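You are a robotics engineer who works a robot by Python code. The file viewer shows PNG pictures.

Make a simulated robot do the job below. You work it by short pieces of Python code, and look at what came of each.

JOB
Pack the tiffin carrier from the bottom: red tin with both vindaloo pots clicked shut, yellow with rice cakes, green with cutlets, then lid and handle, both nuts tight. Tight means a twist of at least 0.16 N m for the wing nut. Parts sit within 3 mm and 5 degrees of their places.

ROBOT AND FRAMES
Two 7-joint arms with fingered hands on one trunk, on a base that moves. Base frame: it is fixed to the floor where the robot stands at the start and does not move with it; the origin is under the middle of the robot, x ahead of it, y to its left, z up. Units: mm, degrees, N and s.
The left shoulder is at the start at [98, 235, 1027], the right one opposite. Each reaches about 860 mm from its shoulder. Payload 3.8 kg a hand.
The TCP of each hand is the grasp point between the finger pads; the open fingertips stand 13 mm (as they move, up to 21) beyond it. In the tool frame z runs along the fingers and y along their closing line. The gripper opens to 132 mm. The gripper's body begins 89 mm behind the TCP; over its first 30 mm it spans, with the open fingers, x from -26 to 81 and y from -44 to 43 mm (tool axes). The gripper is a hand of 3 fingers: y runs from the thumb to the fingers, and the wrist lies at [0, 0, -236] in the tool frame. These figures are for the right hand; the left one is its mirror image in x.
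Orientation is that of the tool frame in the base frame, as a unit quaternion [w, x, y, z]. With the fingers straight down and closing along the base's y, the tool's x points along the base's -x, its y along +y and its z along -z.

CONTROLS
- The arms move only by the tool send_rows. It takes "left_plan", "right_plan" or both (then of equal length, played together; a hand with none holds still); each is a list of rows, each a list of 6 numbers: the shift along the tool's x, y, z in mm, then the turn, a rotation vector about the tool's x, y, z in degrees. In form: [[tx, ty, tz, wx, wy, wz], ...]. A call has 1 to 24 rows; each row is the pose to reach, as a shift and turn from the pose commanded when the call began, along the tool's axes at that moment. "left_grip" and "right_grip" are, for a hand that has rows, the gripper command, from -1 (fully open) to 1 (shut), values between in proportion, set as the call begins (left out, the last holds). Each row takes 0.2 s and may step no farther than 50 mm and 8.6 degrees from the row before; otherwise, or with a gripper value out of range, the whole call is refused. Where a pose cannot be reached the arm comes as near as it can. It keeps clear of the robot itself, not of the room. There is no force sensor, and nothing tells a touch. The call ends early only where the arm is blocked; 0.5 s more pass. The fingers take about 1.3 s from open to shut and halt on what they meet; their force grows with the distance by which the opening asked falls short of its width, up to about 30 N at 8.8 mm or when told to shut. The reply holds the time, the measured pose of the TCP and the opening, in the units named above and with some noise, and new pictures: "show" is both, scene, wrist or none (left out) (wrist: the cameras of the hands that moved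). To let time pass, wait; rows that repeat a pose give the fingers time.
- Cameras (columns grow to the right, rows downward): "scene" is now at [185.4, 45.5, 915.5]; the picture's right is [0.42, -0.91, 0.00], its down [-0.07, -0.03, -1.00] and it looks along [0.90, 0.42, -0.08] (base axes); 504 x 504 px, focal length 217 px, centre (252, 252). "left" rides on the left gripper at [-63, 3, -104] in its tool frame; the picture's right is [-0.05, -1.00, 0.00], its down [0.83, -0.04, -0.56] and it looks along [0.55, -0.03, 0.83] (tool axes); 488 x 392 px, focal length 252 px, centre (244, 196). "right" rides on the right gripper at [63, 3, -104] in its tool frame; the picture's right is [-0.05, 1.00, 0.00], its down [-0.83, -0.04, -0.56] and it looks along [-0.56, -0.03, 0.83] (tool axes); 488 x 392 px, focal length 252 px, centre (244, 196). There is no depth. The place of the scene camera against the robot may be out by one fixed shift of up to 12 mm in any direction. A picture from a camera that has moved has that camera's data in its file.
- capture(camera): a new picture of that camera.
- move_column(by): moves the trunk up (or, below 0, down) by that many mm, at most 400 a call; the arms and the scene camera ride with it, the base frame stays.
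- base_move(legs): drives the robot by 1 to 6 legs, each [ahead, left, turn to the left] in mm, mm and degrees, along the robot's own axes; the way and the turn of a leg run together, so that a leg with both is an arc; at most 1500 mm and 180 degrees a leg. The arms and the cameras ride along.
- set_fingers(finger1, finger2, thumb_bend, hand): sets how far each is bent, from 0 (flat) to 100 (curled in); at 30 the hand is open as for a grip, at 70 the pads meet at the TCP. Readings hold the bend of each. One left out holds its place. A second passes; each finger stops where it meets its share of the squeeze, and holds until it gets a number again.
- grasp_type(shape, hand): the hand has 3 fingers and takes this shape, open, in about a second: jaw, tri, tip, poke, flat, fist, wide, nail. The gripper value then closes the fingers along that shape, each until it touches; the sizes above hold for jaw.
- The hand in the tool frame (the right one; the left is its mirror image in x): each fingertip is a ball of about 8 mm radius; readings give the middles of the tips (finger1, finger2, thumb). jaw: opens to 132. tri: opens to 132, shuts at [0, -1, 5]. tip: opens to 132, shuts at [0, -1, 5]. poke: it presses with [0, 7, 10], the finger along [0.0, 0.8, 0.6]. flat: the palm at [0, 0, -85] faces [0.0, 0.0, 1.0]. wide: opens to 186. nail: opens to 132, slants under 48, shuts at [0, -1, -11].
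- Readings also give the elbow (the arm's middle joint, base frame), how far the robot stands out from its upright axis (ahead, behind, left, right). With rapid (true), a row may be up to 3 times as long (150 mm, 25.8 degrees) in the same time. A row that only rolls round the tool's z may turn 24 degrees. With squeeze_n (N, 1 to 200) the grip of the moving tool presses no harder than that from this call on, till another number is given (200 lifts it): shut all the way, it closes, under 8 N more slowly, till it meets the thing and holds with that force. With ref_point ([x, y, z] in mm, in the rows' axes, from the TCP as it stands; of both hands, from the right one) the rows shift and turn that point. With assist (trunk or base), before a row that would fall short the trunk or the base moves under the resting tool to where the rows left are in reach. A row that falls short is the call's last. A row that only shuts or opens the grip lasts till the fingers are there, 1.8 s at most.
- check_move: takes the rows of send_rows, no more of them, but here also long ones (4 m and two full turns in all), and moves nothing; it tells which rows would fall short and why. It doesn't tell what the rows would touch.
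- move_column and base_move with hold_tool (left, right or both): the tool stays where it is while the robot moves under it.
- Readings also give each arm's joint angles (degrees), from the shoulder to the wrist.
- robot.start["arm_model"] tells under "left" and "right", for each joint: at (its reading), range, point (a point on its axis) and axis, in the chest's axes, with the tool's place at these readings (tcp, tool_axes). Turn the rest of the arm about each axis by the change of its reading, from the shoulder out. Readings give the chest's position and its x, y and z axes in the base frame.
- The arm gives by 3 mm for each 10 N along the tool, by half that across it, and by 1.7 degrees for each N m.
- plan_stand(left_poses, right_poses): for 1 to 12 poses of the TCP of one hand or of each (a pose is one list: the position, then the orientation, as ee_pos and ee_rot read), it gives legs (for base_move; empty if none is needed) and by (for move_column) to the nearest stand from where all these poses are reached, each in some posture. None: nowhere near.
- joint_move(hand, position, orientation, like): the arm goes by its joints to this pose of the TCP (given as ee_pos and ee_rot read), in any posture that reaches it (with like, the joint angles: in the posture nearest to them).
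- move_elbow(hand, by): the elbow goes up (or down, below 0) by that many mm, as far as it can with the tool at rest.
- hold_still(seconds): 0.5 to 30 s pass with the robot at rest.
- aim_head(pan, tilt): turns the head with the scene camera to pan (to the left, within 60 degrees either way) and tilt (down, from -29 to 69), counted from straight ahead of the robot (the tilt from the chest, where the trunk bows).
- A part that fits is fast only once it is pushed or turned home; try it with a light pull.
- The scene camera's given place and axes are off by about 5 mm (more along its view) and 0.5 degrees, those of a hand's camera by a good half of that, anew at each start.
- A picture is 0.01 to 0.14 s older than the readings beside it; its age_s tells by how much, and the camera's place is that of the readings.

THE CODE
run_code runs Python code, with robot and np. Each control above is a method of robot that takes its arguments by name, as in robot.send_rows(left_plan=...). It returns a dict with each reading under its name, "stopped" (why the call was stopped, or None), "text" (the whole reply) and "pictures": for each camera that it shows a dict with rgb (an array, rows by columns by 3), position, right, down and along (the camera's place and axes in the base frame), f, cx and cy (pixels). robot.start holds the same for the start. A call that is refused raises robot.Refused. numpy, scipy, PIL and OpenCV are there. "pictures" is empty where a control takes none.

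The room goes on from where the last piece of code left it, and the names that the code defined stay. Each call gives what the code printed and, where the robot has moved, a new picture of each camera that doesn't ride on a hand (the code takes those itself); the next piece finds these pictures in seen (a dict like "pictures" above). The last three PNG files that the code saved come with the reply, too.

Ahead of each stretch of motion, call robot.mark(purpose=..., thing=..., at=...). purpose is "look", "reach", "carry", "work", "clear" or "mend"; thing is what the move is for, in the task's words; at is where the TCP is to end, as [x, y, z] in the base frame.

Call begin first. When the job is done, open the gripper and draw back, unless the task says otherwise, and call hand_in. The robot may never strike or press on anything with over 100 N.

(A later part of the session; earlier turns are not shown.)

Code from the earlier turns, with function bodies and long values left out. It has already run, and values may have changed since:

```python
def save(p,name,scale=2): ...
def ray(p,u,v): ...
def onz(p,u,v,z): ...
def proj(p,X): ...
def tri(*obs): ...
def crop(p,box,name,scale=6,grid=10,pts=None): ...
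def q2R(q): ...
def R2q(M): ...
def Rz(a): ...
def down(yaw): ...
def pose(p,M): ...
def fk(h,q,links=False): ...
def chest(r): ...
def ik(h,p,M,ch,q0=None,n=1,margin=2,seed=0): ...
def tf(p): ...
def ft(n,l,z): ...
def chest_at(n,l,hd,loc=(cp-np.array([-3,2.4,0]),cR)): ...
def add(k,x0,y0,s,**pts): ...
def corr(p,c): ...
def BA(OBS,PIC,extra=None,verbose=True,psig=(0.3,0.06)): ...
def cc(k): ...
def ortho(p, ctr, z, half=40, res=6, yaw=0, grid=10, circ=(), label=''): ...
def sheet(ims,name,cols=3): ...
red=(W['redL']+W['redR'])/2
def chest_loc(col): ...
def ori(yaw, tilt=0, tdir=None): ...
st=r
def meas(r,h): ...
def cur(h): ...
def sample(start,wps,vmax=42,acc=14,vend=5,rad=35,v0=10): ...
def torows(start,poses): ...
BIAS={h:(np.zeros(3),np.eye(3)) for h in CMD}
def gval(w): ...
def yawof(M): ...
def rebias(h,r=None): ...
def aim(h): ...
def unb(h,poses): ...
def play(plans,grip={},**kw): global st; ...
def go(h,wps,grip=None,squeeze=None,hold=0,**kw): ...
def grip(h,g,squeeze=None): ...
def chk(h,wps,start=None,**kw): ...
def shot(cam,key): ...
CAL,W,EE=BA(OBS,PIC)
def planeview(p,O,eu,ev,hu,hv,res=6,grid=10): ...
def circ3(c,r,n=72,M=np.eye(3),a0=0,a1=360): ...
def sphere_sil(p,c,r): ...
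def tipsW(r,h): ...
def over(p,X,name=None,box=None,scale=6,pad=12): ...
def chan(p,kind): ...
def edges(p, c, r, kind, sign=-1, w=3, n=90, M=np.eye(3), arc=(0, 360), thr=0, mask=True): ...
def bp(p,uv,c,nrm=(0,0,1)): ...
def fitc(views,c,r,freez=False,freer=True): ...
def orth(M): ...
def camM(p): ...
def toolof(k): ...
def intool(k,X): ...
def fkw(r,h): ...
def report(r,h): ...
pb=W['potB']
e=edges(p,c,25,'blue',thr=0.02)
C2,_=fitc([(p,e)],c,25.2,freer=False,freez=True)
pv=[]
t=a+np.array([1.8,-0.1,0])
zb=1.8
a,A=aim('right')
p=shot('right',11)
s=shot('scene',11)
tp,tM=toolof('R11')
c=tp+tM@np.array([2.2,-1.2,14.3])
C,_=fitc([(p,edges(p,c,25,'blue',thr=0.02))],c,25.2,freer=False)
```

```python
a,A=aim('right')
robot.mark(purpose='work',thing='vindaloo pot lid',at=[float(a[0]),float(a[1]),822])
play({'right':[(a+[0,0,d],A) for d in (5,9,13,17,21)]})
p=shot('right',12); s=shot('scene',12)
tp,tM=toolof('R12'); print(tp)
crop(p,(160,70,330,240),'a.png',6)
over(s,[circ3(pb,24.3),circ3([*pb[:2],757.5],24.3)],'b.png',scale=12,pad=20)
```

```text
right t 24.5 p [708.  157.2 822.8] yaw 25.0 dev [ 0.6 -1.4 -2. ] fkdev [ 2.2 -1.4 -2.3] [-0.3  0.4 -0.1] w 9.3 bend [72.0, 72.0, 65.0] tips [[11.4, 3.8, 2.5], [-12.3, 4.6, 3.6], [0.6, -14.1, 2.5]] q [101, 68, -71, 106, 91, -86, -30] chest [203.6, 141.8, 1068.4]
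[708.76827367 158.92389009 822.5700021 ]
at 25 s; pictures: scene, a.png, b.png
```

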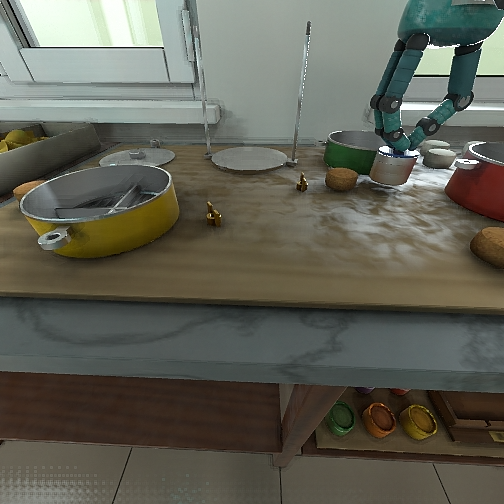

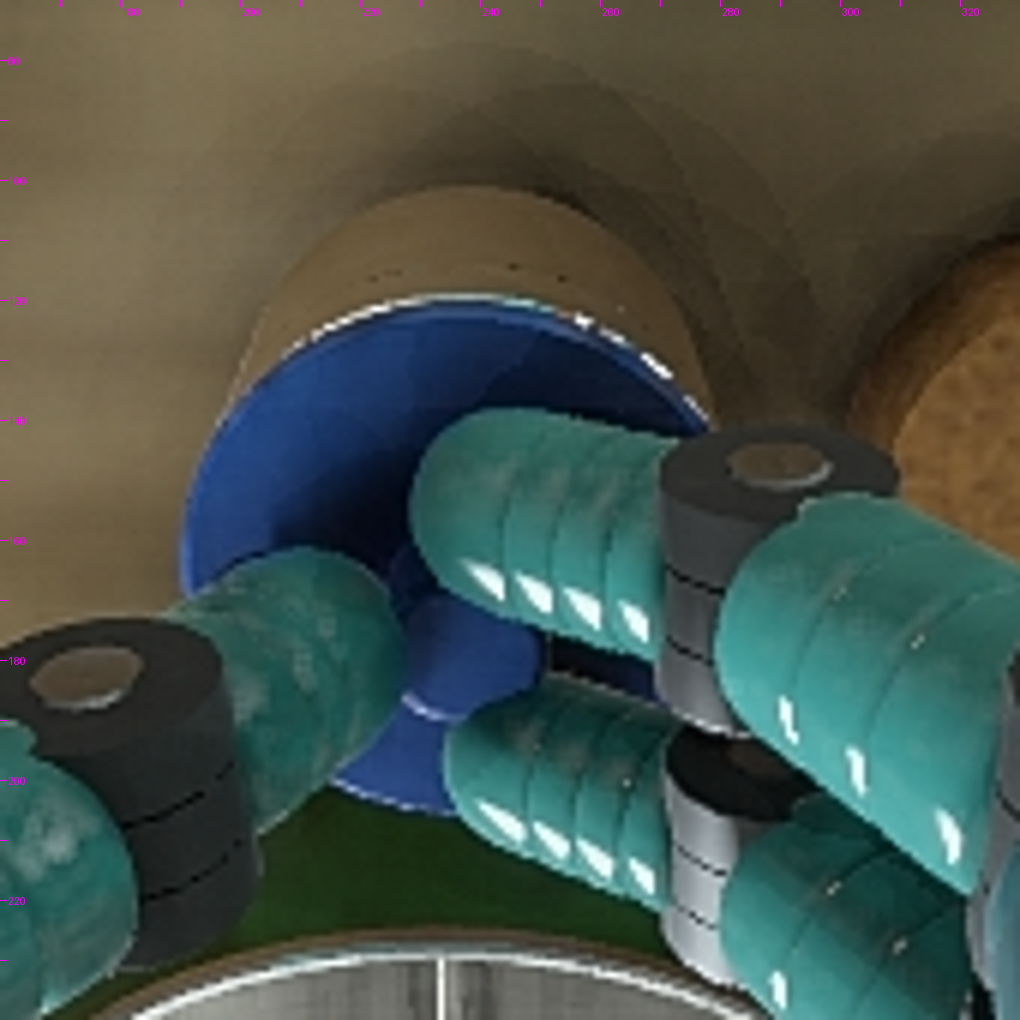

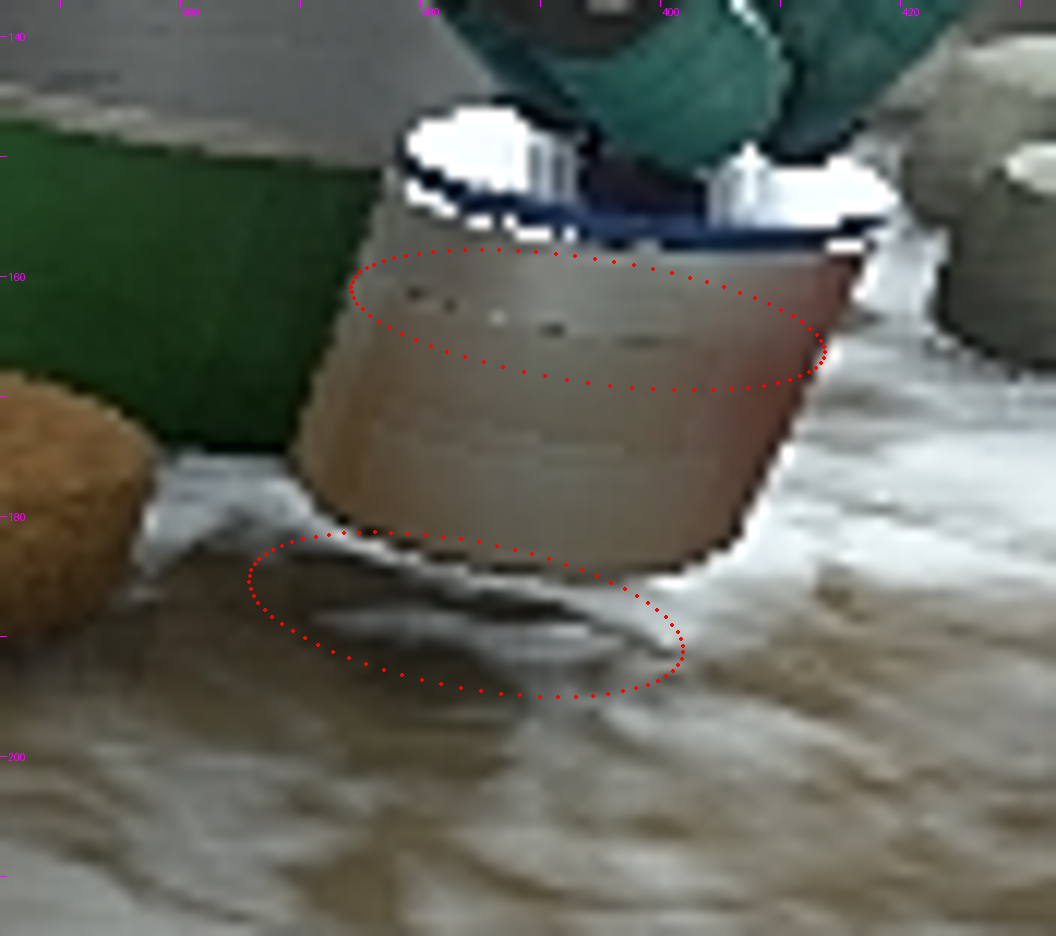

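```python
BIAS['right']=(np.array([-0.2,-3.0,-2.1]),np.eye(3))
eR=W['redL']-W['redR'];eR[2]=0;eR/=np.linalg.norm(eR)
ring1=np.r_[(red+33*eR)[:2],763];ring2=np.r_[(red-33*eR)[:2],763]
for yaw in (-70,-23,25,67,112):
    for nm,pt in (('red',[*red[:2],813]),('lid1',[*W['knob1'][:2],780]),('car',[735,391,800]),('carH',[735,391,950])):
        e,q=ik('right',pt,down(yaw),chest(st),st['right_joint angles']); print(yaw,nm,round(e,1),q.round(0))
sheet([ortho(cc(k),rg,z,36,5,22.2,circ=[24,27.5],label=k+str(z)) for rg in (ring2,) for k in ('R1','R2','R4') for z in (762,765,768)],'a.png',3)
```

```text
-70 red 0.0 [ 94.  93. -73. 115.  94. -77.  50.]
-70 lid1 0.0 [ 89. 119. -88. 133.  90. -59.  41.]
-70 car 0.0 [114.  24. -78.  48.  90. -86.  54.]
-70 carH 0.0 [126.  25. -72.  43.  94. -99.  51.]
-23 red 0.0 [ 94.  93. -73. 115.  94. -77.   3.]
-23 lid1 0.0 [ 89. 119. -87. 133.  90. -59.  -6.]
-23 car 0.0 [113.  23. -75.  48.  88. -87.   7.]
-23 carH 0.0 [ 126.   25.  -72.   43.   94. -100.    4.]
25 red 0.0 [ 93.  93. -72. 115.  94. -77. -45.]
25 lid1 0.0 [ 89. 119. -88. 133.  90. -59. -54.]
25 car 0.0 [113.  23. -75.  48.  88. -87. -41.]
25 carH 0.0 [ 126.   25.  -71.   43.   93. -100.  -44.]
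67 red 0.0 [ 93.  93. -72. 115.  94. -77. -87.]
67 lid1 0.0 [ 90. 119. -88. 133.  90. -59. -96.]
67 car 0.0 [113.  23. -75.  48.  88. -87. -83.]
67 carH 0.0 [ 126.   25.  -71.   43.   93. -100.  -86.]
112 red 0.0 [  93.   93.  -71.  115.   94.  -78. -132.]
112 lid1 0.0 [  90.  119.  -88.  133.   90.  -59. -141.]
112 car 0.0 [ 113.   23.  -76.   48.   88.  -87. -128.]
112 carH 0.0 [ 126.   25.  -71.   43.   93. -100. -131.]
at 25 s; pictures: a.png
```

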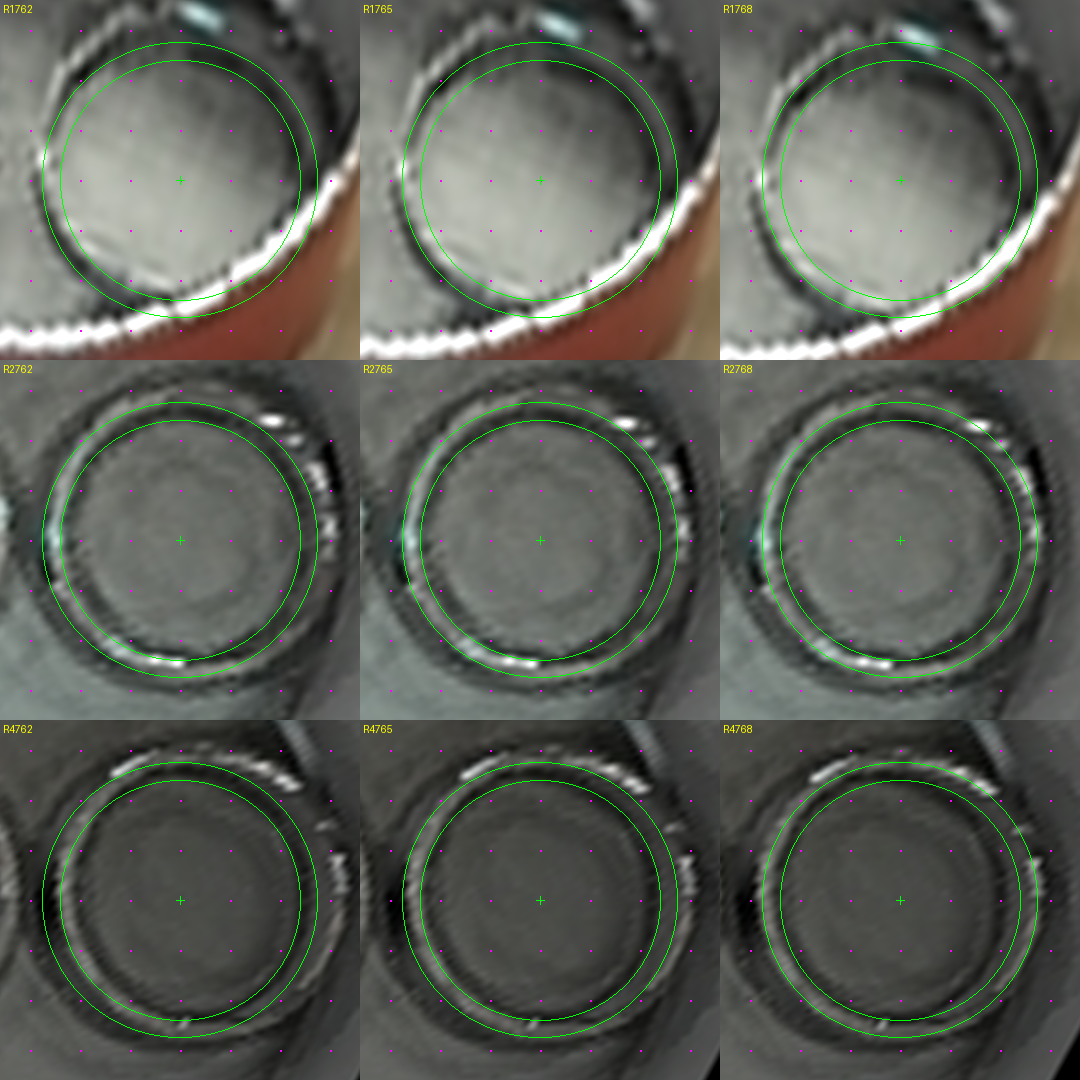

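```python
a,A=aim('right'); M=down(22)
t=np.r_[ring2[:2],0]-M@np.array([1.6,-1.3,0])
robot.mark(purpose='carry',thing='vindaloo pot',at=[float(t[0]),float(t[1]),813])
go('right',[(np.r_[a[:2],892],A),(t+[0,0,892],M),(t+[0,0,836],M)],vmax=32,acc=10,rad=35,v0=8)
p=shot('right',13)
tp,tM=toolof('R13'); print(tp)
c=tp+tM@np.array([1.6,-1.3,14.3]); C,_=fitc([(p,edges(p,c,25,'blue',thr=0.02))],c,25.2,freer=False); print(intool('R13',C))
save(p,'a.png')
sheet([ortho(p,ring2,769.5,40,7,22,circ=[26,28.6]),ortho(p,ring1,769.5,40,7,22,circ=[26,28.6]),ortho(p,C,C[2]-38.3,40,7,22,circ=[24]),ortho(p,red,813.5,100,2.8,22,circ=[68])],'b.png',2)
```

```text
right t 27.7 p [733.3 -18.8 838.7] yaw 21.9 dev [-1.2 -0.2  2.7] fkdev [ 1.1 -0.3  1.7] [-0.3  0.3 -0.1] w 8.7 bend [72.0, 72.0, 65.0] tips [[11.4, 3.8, 2.5], [-12.3, 4.6, 3.6], [0.6, -14.1, 2.5]] q [93, 97, -69, 113, 97, -80, -48] chest [203.7, 141.8, 1068.0]
[734.69649114 -17.57496539 838.61838904]
circle [733.68 -19.64 824.34] r 25.20 n [44] mad 0.14
[ 1.60335318 -1.47091472 14.3008044 ]
at 28 s; pictures: scene, a.png, b.png
```

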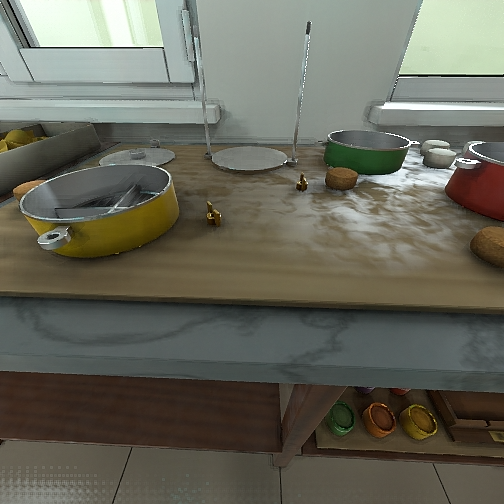

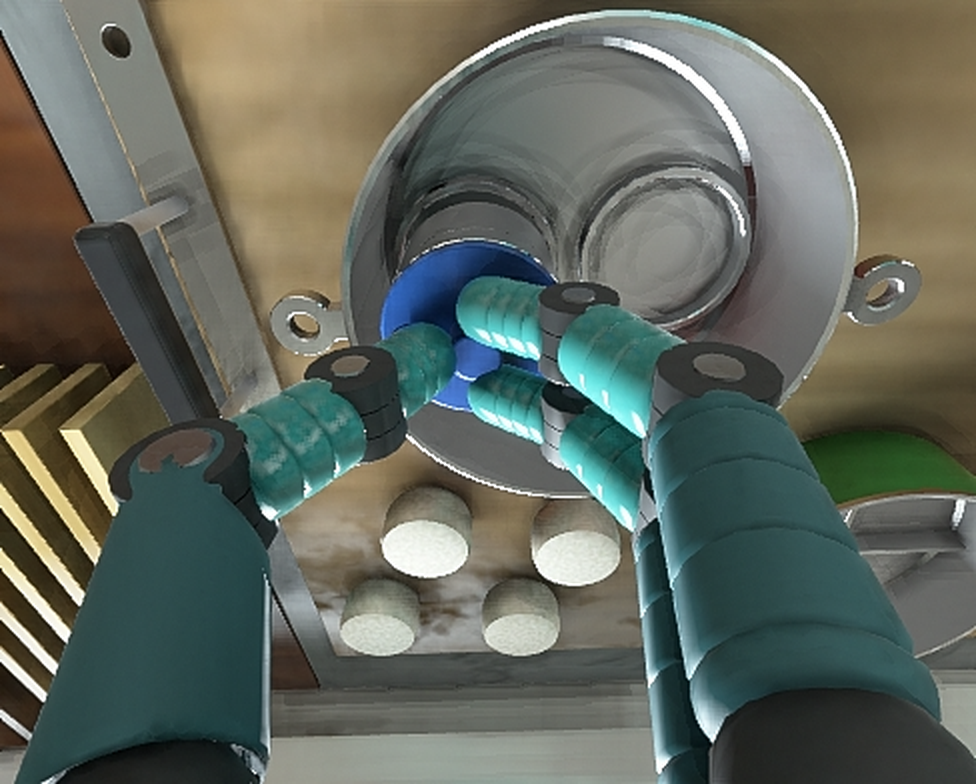

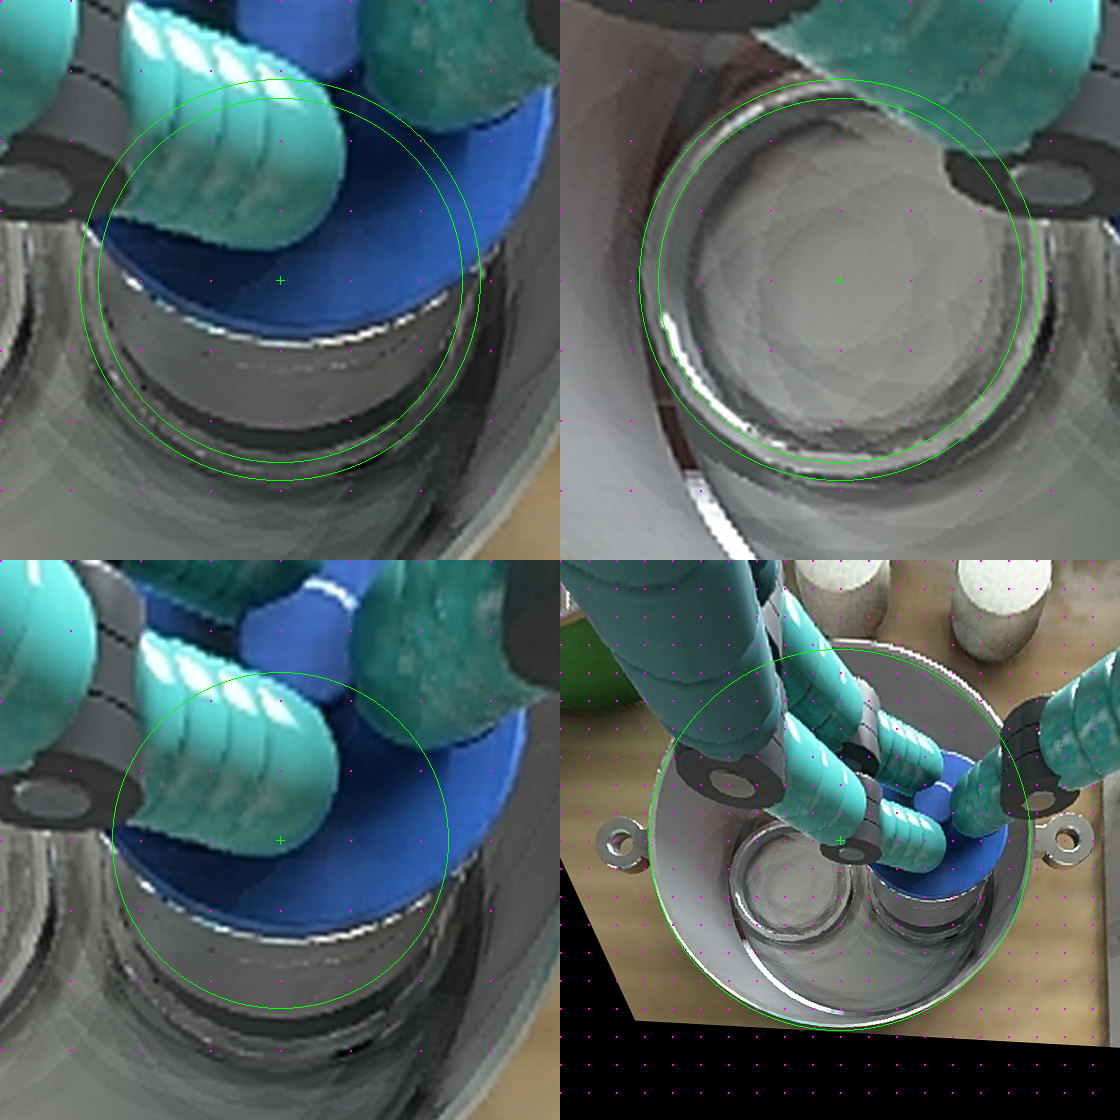

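```python
a,A=aim('right'); t=a+np.array([1.1,-0.5,0])
go('right',[(t-[0,0,10],A),(t-[0,0,26.5],A)],vmax=9,rad=5,v0=6,vend=3)
p=shot('right',14)
tp,tM=toolof('R14'); print(tp)
c=tp+tM@np.array([1.6,-1.3,14.3]); C,_=fitc([(p,edges(p,c,25,'blue',thr=0.02))],c,25.2,freer=False); print(intool('R14',C))
save(p,'a.png')
sheet([ortho(p,ring2,769.5,40,7,22,circ=[26,28.6]),ortho(p,ring1,769.5,40,7,22,circ=[26,28.6])],'b.png',2)
```

```text
right t 28.9 p [734.9 -17.9 813.3] yaw 21.8 dev [-0.7  1.2  3.8] fkdev [0.9 0.2 3. ] [-0.4  0.2 -0.2] w 8.8 bend [72.0, 72.0, 65.0] tips [[12.0, 3.3, 3.9], [-12.3, 4.6, 3.6], [0.6, -14.1, 2.5]] q [90, 96, -70, 112, 95, -77, -48] chest [203.2, 141.9, 1068.1]
[735.06128556 -16.79092254 813.81756135]
circle [734.1  -18.3  799.53] r 25.20 n [42] mad 0.14
[ 1.40648999 -0.99589538 14.29830284]
at 29 s; pictures: scene, a.png, b.png
```

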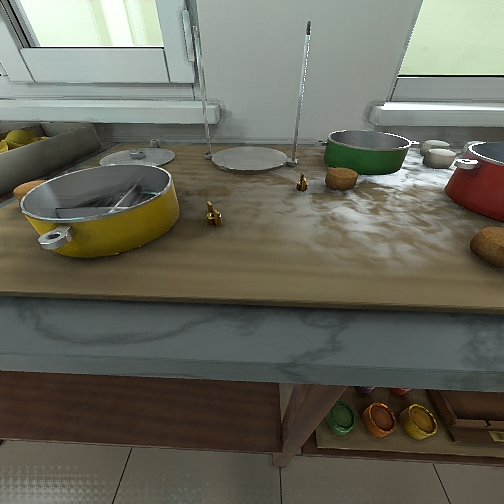

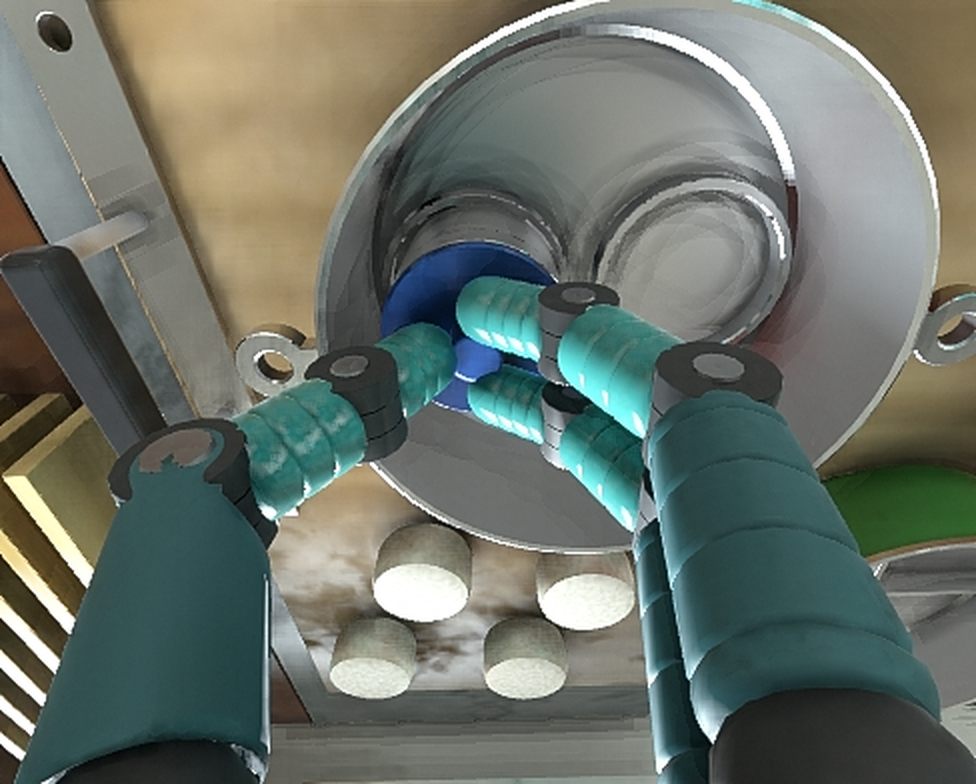

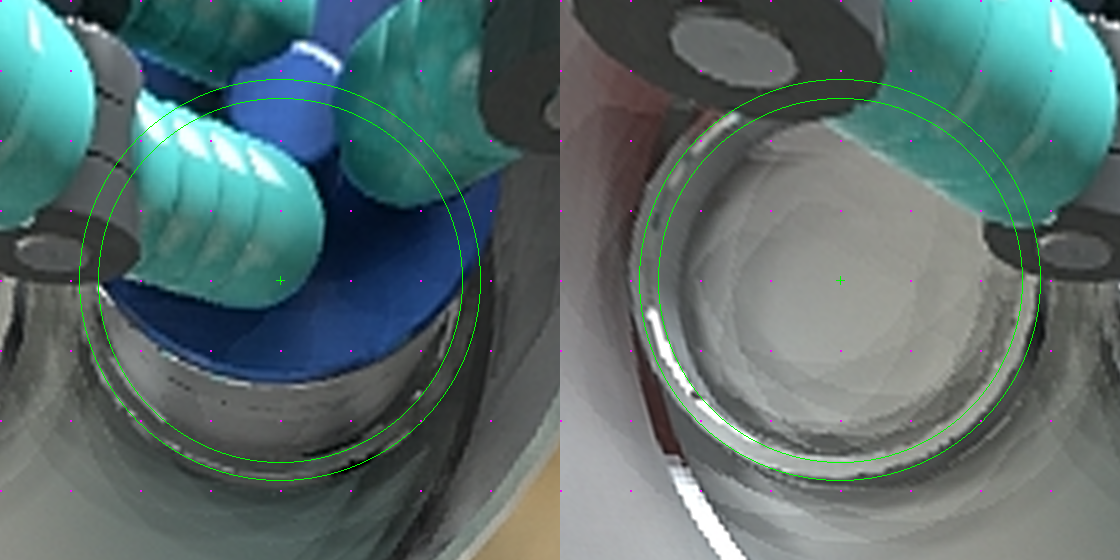

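```python
a,A=aim('right')
robot.mark(purpose='clear',thing='vindaloo pot',at=[float(a[0]),float(a[1]),860])
play({'right':[(a+[0,0,1.5],A)]*2},{'right':gval(20)})
M=down(-85); k1=W['knob1']
t=np.r_[k1[:2],0]-M@np.array([0.8,0.5,0])
robot.mark(purpose='reach',thing='vindaloo pot lid',at=[float(t[0]),float(t[1]),780])
go('right',[(a+[0,0,55],A,25),(t+[0,0,850],M,25),(t+[0,0,797],M)],vmax=42,rad=30)
p=shot('right',15)
tp,tM=toolof('R15'); print(tp)
c=np.r_[k1[:2],765.5]; C,_=fitc([(p,edges(p,c,25,'blue',thr=0.02,w=4))],c,25.2,freer=False); print(intool('R15',C))
save(p,'a.png')
```

```text
right t 29.8 p [735.7 -18.8 814.8] yaw 21.8 dev [0.1 0.3 3.8] fkdev [1.3 0.4 2.9] [-0.4  0.  -0.2] w 20.6 bend [65.0, 65.0, 64.0] tips [[12.1, 16.7, 4.4], [-11.6, 17.4, 4.5], [-0.1, -18.5, 4.0]] q [90, 96, -70, 112, 95, -77, -48] chest [203.3, 142.0, 1068.1]
right t 34.1 p [ 634.9 -118.9  798.8] yaw -84.9 dev [-1.2  0.6  1.8] fkdev [-1.3  0.5  1.5] [-0.   0.2  0.1] w 19.7 bend [64.0, 64.0, 64.0] tips [[12.1, 18.5, 4.5], [-11.3, 18.0, 5.2], [0.2, -18.6, 4.3]] q [83, 121, -78, 133, 95, -61, 54] chest [202.7, 142.9, 1067.1]
[ 636.20219566 -119.14271784  798.79282514]
circle [ 639.23 -116.54  765.5 ] r 25.20 n [60] mad 0.19
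[ 2.42480089  3.28669513 33.28154749]
at 34 s; pictures: scene, a.png
```

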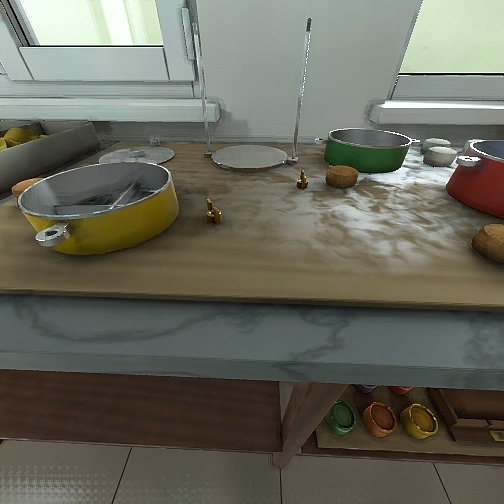

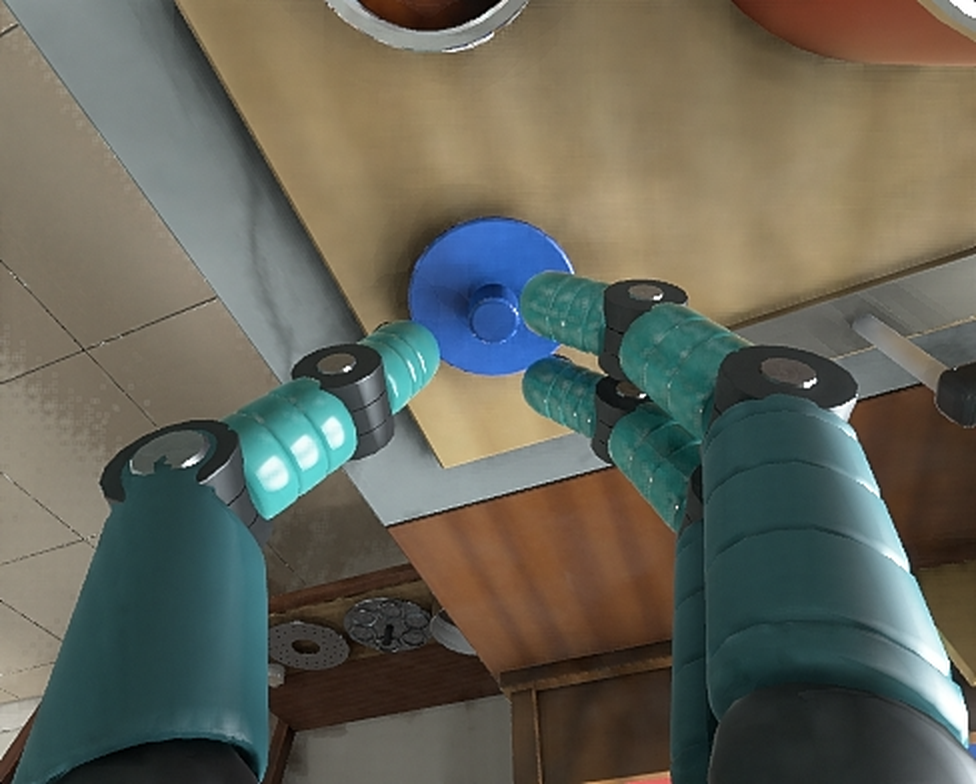

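```python
a,A=aim('right'); t=a+A@np.array([0.9,2.8,0])
go('right',[(t-[0,0,7],A),(t-[0,0,16.3],A)],vmax=8,rad=4,v0=6,vend=3)
a,A=aim('right')
play({'right':[(a-[0,0,d],A) for d in (1.2,2.2,2.8,2.8)]},{'right':1},squeeze_n=6)
p=shot('right',16)
tp,tM=toolof('R16'); print(tp)
c=np.r_[C[:2],765.5]; C,_=fitc([(p,edges(p,c,25,'blue',thr=0.02,w=4))],c,25.2,freer=False); print(intool('R16',C))
crop(p,(160,70,330,240),'a.png',6)
```

```text
right t 35.0 p [ 637.7 -117.3  783. ] yaw -84.9 dev [-1.1  1.1  2.3] fkdev [-0.6  1.1  3.7] [-0.1  0.1  0.1] w 19.7 bend [64.0, 64.0, 64.0] tips [[12.1, 18.5, 4.5], [-11.3, 18.0, 5.2], [0.2, -18.6, 4.3]] q [82, 119, -79, 132, 92, -59, 55] chest [202.7, 142.9, 1067.1]
right t 36.3 p [ 637.3 -118.6  781.4] yaw -85.1 dev [-1.5 -0.2  3.5] fkdev [-2.   0.6  4.3] [-0.2 -0.  -0.1] w 1.9 bend [70.0, 68.0, 69.0] tips [[11.9, 6.7, 5.3], [-12.2, 9.0, 6.5], [-0.3, -11.3, 4.6]] q [81, 119, -79, 132, 92, -59, 55] chest [202.5, 143.0, 1067.1]
[ 637.14031955 -116.70186967  782.47628429]
circle [ 638.91 -115.61  765.5 ] r 25.20 n [50] mad 0.18
[ 0.97344004  1.84751084 16.97495773]
at 36 s; pictures: scene, a.png
```

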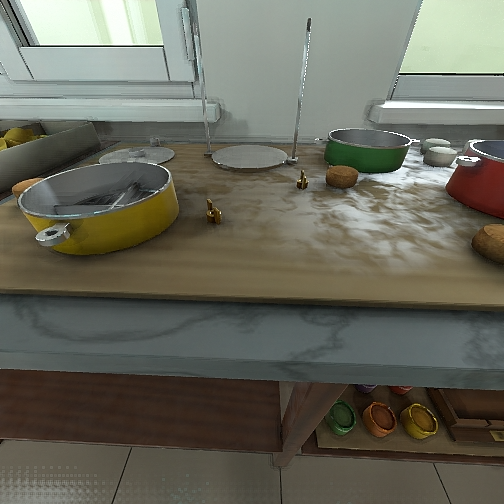

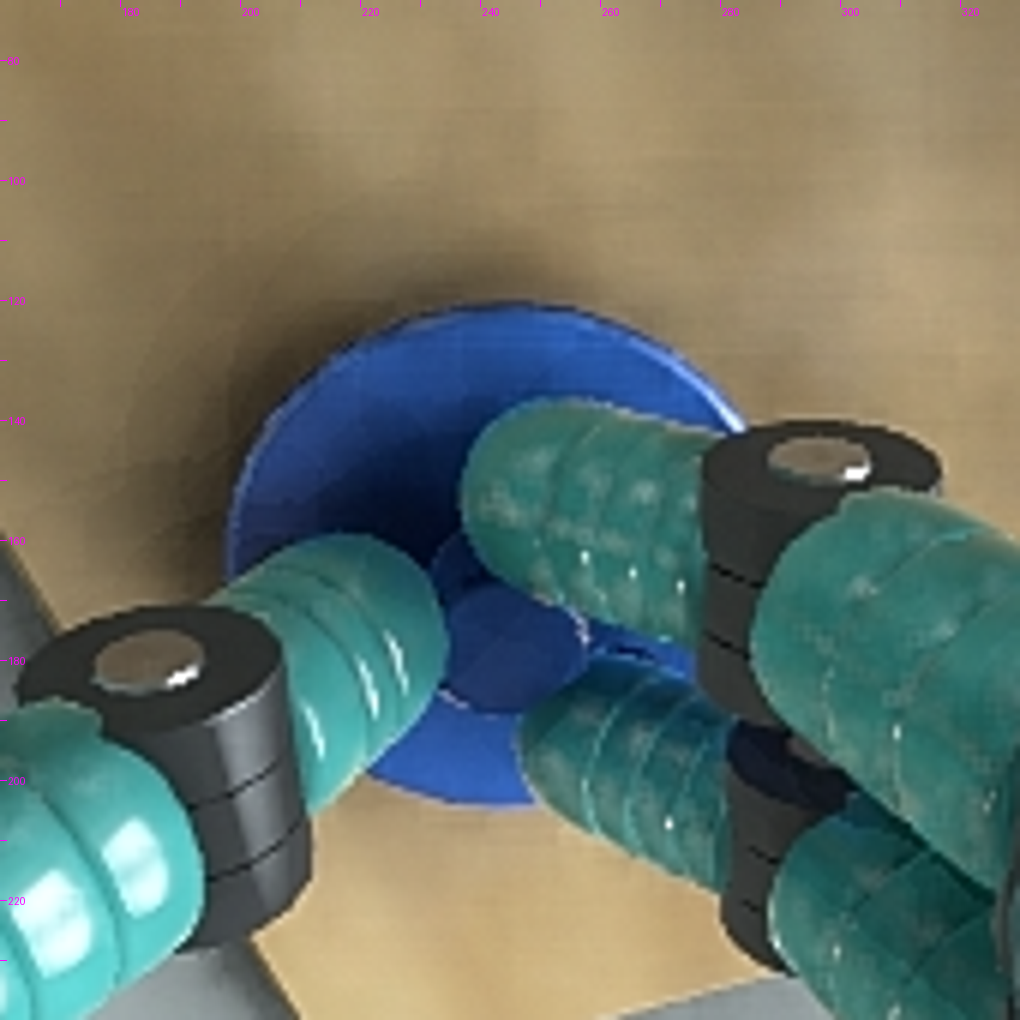

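```python
a,A=aim('right'); pa=W['potA']
t=np.array([pa[0]+1.5,pa[1]+1,840.])-A@np.array([1.0,1.8,0])
robot.mark(purpose='carry',thing='vindaloo pot lid',at=[float(t[0]),float(t[1]),812])
ps=[(a,A)]+sample((a,A),[(a+[0,0,62],A),(t,A)],vmax=26,rad=30,v0=6)
play({'right':ps},{'right':1},squeeze_n=12)
p=shot('right',17)
tp,tM=toolof('R17'); print(tp)
c=tp+tM@np.array([1,1.8,16]); e=edges(p,c,25,'blue',thr=0.02)
C,_=fitc([(p,e)],c,25.2,freer=False); print(intool('R17',C))
C2,_=fitc([(p,e)],c,25.2,freer=False,freez=True); print(intool('R17',C2))
crop(p,(160,70,330,240),'a.png',6)
sheet([ortho(p,pa,792.8,32,9,-85,circ=[21,24]),ortho(p,C,C[2],32,9,-85,circ=[25.2]),ortho(p,pa,757.5,32,9,-85,circ=[24])],'b.png',2)
```

```text
right t 38.8 p [619.8 -33.7 841.2] yaw -85.1 dev [-0.6  1.1  1.2] fkdev [-2.1  1.4  1.2] [-0.2  0.1 -0.1] w 2.0 bend [72.0, 68.0, 69.0] tips [[11.9, 4.2, 3.1], [-12.2, 9.0, 6.5], [0.0, -9.5, 5.0]] q [92, 110, -70, 138, 97, -74, 72] chest [202.0, 142.4, 1067.5]
[620.70574801 -34.40121929 841.82862741]
circle [624.34 -32.57 825.82] r 25.20 n [51] mad 0.16
[ 1.56844656  3.77717846 15.99750492]
circle [624.12 -33.15 824.29] r 25.20 n [51] mad 0.12
[ 1.02140884  3.51697751 17.53806088]
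at 39 s; pictures: scene, a.png, b.png
```

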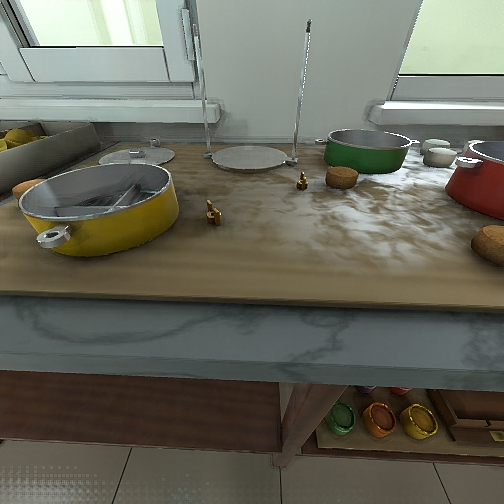

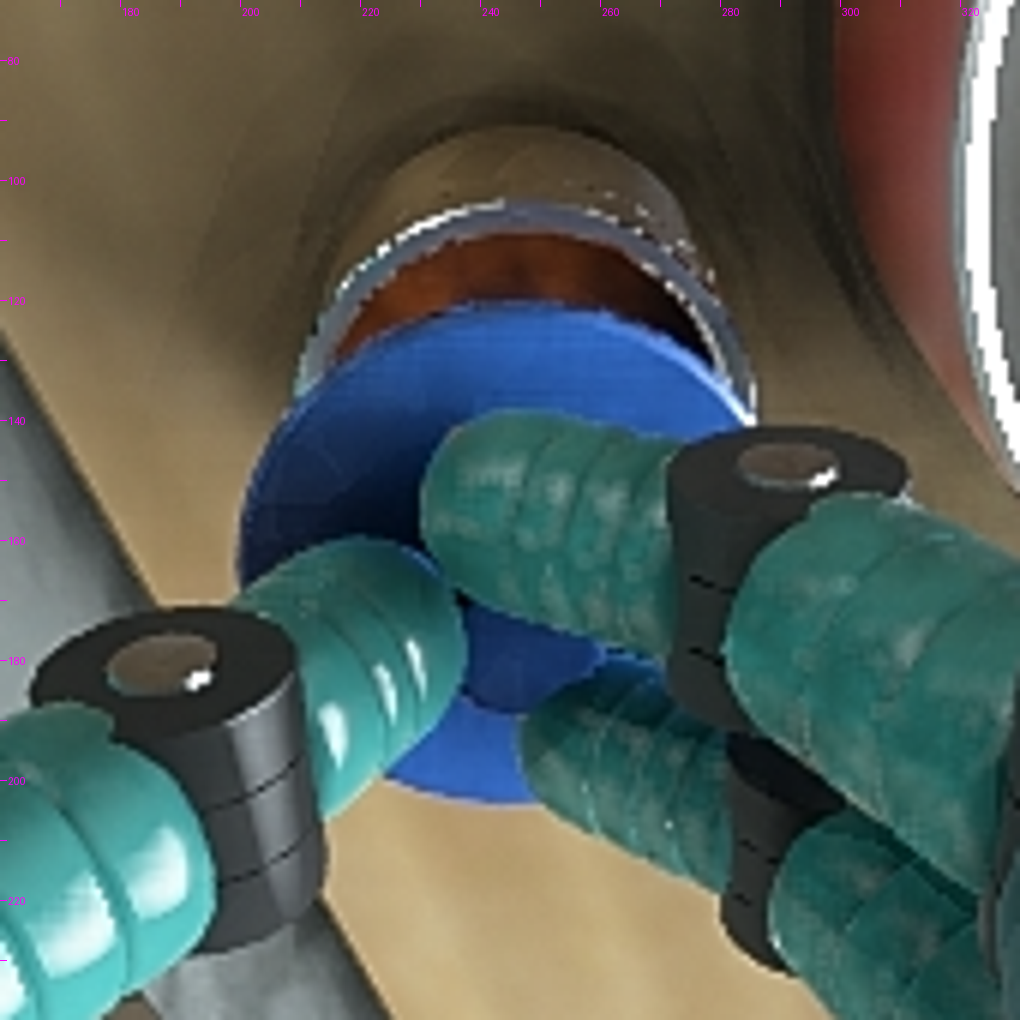

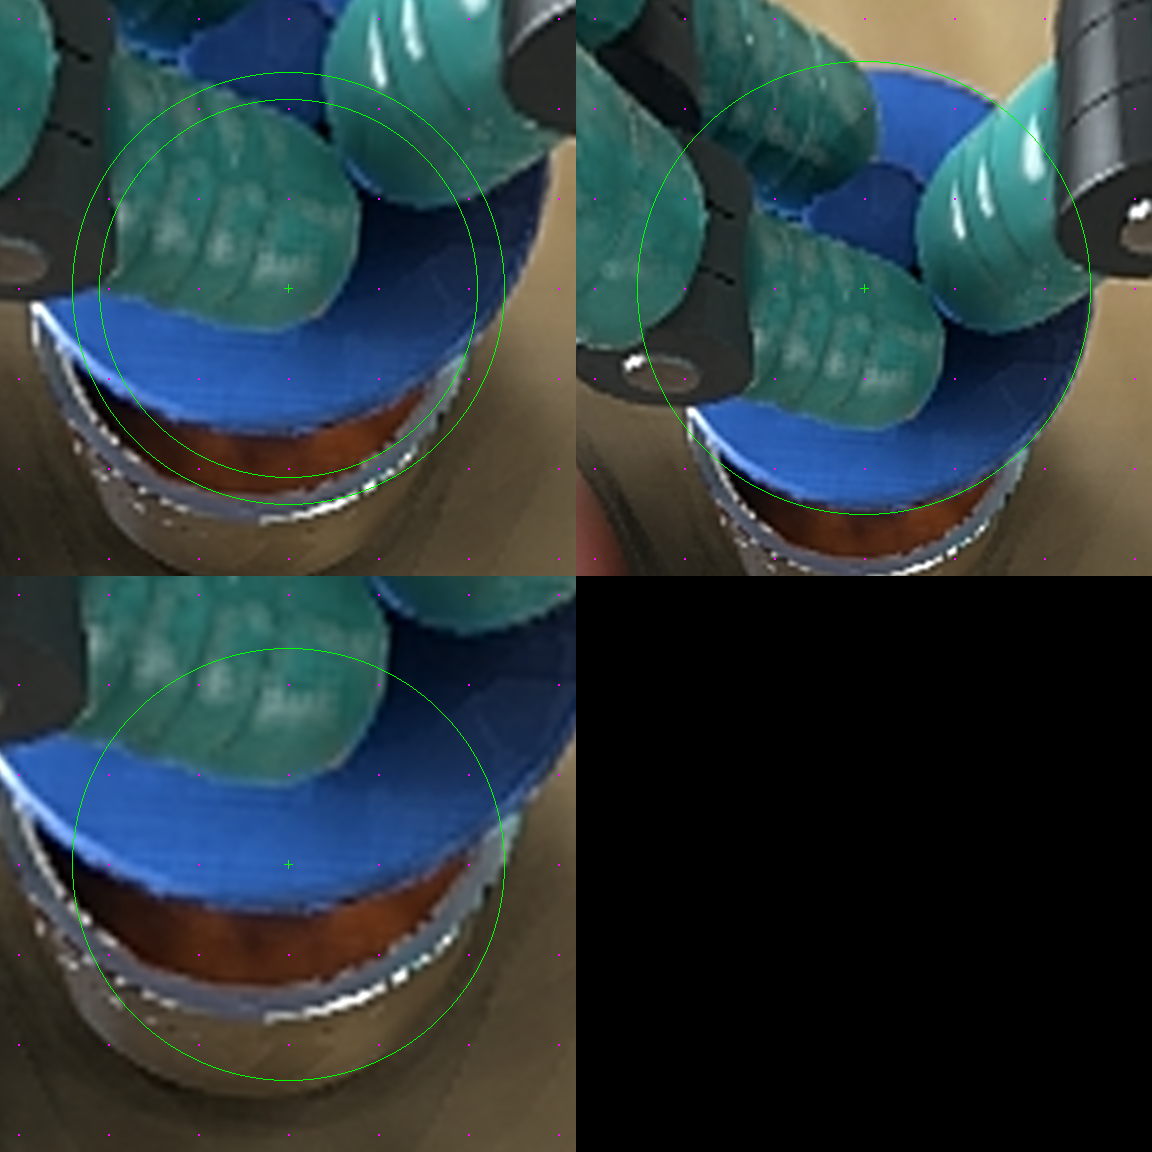

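```python
c=np.array([624.2,-32.4,792.8])
e=edges(p,c,21,'red',thr=0.03,w=2,arc=(35,155),n=60,mask=False)
Cp,_=fitc([(p,e)],c,21,freer=False)
d=Cp-(C+C2)/2; d[2]=0; print(d)
a,A=aim('right'); t=a+d
go('right',[(t-[0,0,14],A),(t-[0,0,27],A)],vmax=9,rad=5,v0=6,vend=3)
p=shot('right',18)
tp,tM=toolof('R18'); print(tp)
c=tp+tM@np.array([1.3,3.6,16.8]); C,_=fitc([(p,edges(p,c,25,'blue',thr=0.02))],c,25.2,freer=False); print(intool('R18',C))
sheet([ortho(p,C,757.5,32,9,-85,circ=[24]),ortho(p,C,C[2],32,9,-85,circ=[25.2])],'a.png',2)
```

```text
circle [624.13 -32.26 792.8 ] r 21.00 n [60] mad 0.08
[-0.09671087  0.60308903  0.        ]
right t 40.0 p [621.1 -33.4 814.7] yaw -85.1 dev [0.8 0.8 1.7] fkdev [-0.4  0.6  0.5] [-0.2  0.1 -0.1] w 2.0 bend [72.0, 68.0, 69.0] tips [[11.9, 4.2, 3.1], [-12.2, 9.0, 6.5], [0.0, -9.5, 5.0]] q [88, 108, -72, 138, 92, -71, 73] chest [202.1, 142.4, 1067.5]
[621.17682597 -32.50465772 814.77136405]
circle [624.21 -31.22 797.96] r 25.20 n [46] mad 0.14
[ 1.05548553  3.16076213 16.80126965]
at 40 s; pictures: scene, a.png
```

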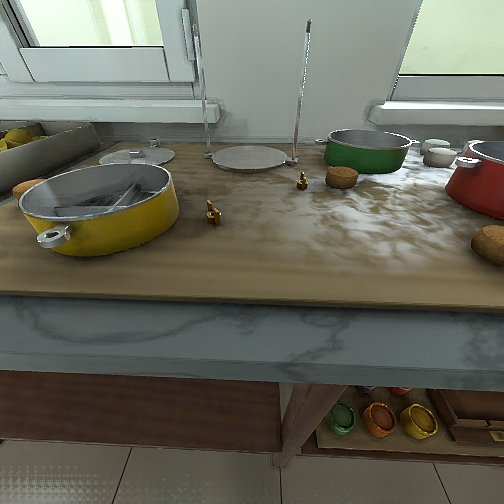

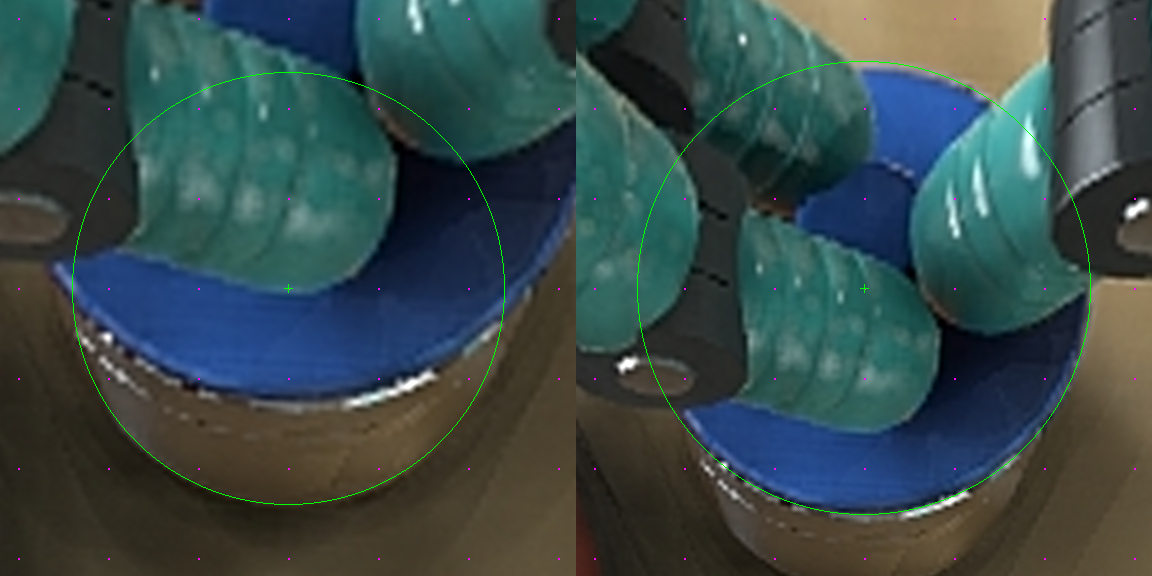

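```python
a,A=aim('right')
robot.mark(purpose='work',thing='vindaloo pot lid',at=[float(a[0]),float(a[1]),811])
play({'right':[(a-[0,0,d],A) for d in (3,6,9,11.5)]})
p=shot('right',19); print(toolof('R19')[0])
a,A=aim('right')
play({'right':[(a+[0,0,d],A) for d in (5,9,13,17,20)]})
p2=shot('right',20); tp,tM=toolof('R20'); print(tp)
c=tp+tM@np.array([1.3,3.6,16.]); e=edges(p2,c,25,'blue',thr=0.02); C,_=fitc([(p2,e)],c,25.2,freer=False,freez=True); print(intool('R20',C))
sheet([crop(p,(160,60,330,230),'t.jpg',4),crop(p2,(160,60,330,230),'t.jpg',4)],'a.png',2)
```

```text
right t 41.2 p [619.6 -33.9 811.2] yaw -84.9 dev [-0.7  0.3  9.7] fkdev [-0.7  0.6  9.9] [-0.3 -0.3  0.1] w 3.2 bend [73.0, 69.0, 69.0] tips [[12.5, 2.4, 3.5], [-12.0, 9.8, 4.5], [0.8, -8.8, 2.6]] q [88, 108, -72, 138, 91, -70, 74] chest [201.4, 142.4, 1068.6]
[620.49770779 -31.7704256  811.31500317]
right t 42.7 p [620.  -33.3 823.1] yaw -85.0 dev [-0.3  0.9  1.6] fkdev [-0.7  2.3  3. ] [-0.2  0.2  0. ] w 1.5 bend [72.0, 68.0, 69.0] tips [[12.5, 2.4, 3.5], [-11.9, 11.0, 6.2], [0.8, -8.8, 2.6]] q [89, 109, -70, 138, 94, -72, 73] chest [202.9, 143.1, 1068.9]
[620.26315859 -32.11731123 823.93525286]
circle [624.06 -31.02 806.42] r 25.20 n [49] mad 0.16
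[ 0.82902398  3.9065605  17.50140689]
at 43 s; pictures: scene, a.png
```

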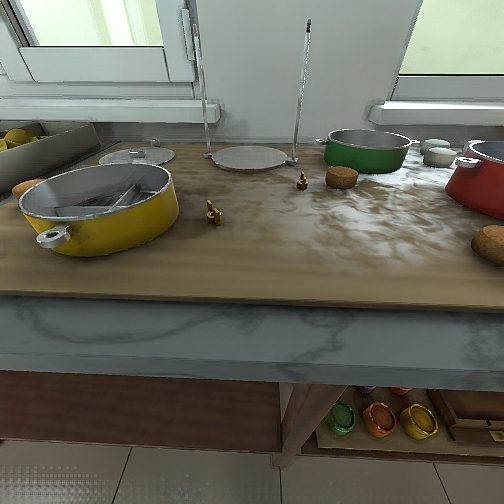

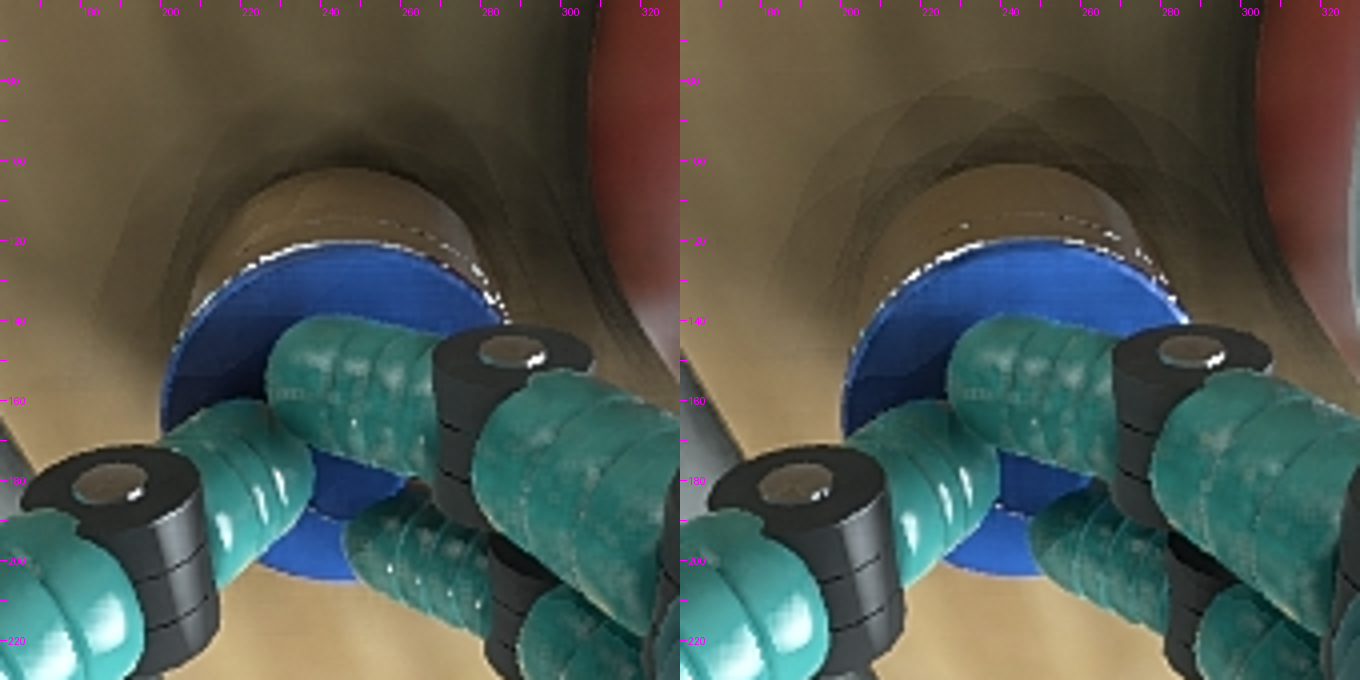

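```python
a,A=aim('right'); M=down(-85)
t=np.array([709.5,41.2,0])-M@np.array([1.2,2.8,0])
robot.mark(purpose='carry',thing='vindaloo pot',at=[float(t[0]),float(t[1]),816])
go('right',[(np.r_[a[:2],892],A),(t+[0,0,892],M),(t+[0,0,835],M)],vmax=26,acc=8,rad=28,v0=6)
p=shot('right',21)
tp,tM=toolof('R21'); print(tp)
c=tp+tM@np.array([1,3.8,17.5]); C,_=fitc([(p,edges(p,c,25,'blue',thr=0.02))],c,25.2,freer=False,freez=True); print(intool('R21',C))
save(p,'a.png')
sheet([ortho(p,ring1,769.5,40,7,-85,circ=[26,28.6]),ortho(p,C,C[2]-38.3,40,7,-85,circ=[24])],'b.png',2)
```

```text
right t 45.7 p [706.   41.7 835.5] yaw -85.1 dev [-0.8  1.9  0.5] fkdev [-1.1  1.8  1.1] [-0.2  0.3 -0.1] w 1.3 bend [73.0, 68.0, 69.0] tips [[12.5, 2.4, 3.5], [-11.9, 11.0, 6.2], [-0.1, -8.3, 2.9]] q [96, 89, -68, 117, 95, -83, 71] chest [202.3, 143.1, 1067.2]
[706.64363306  40.6792924  836.7737373 ]
circle [710.71  41.89 820.06] r 25.20 n [46] mad 0.17
[ 0.89147296  4.23405098 16.69110164]
at 46 s; pictures: scene, a.png, b.png
```

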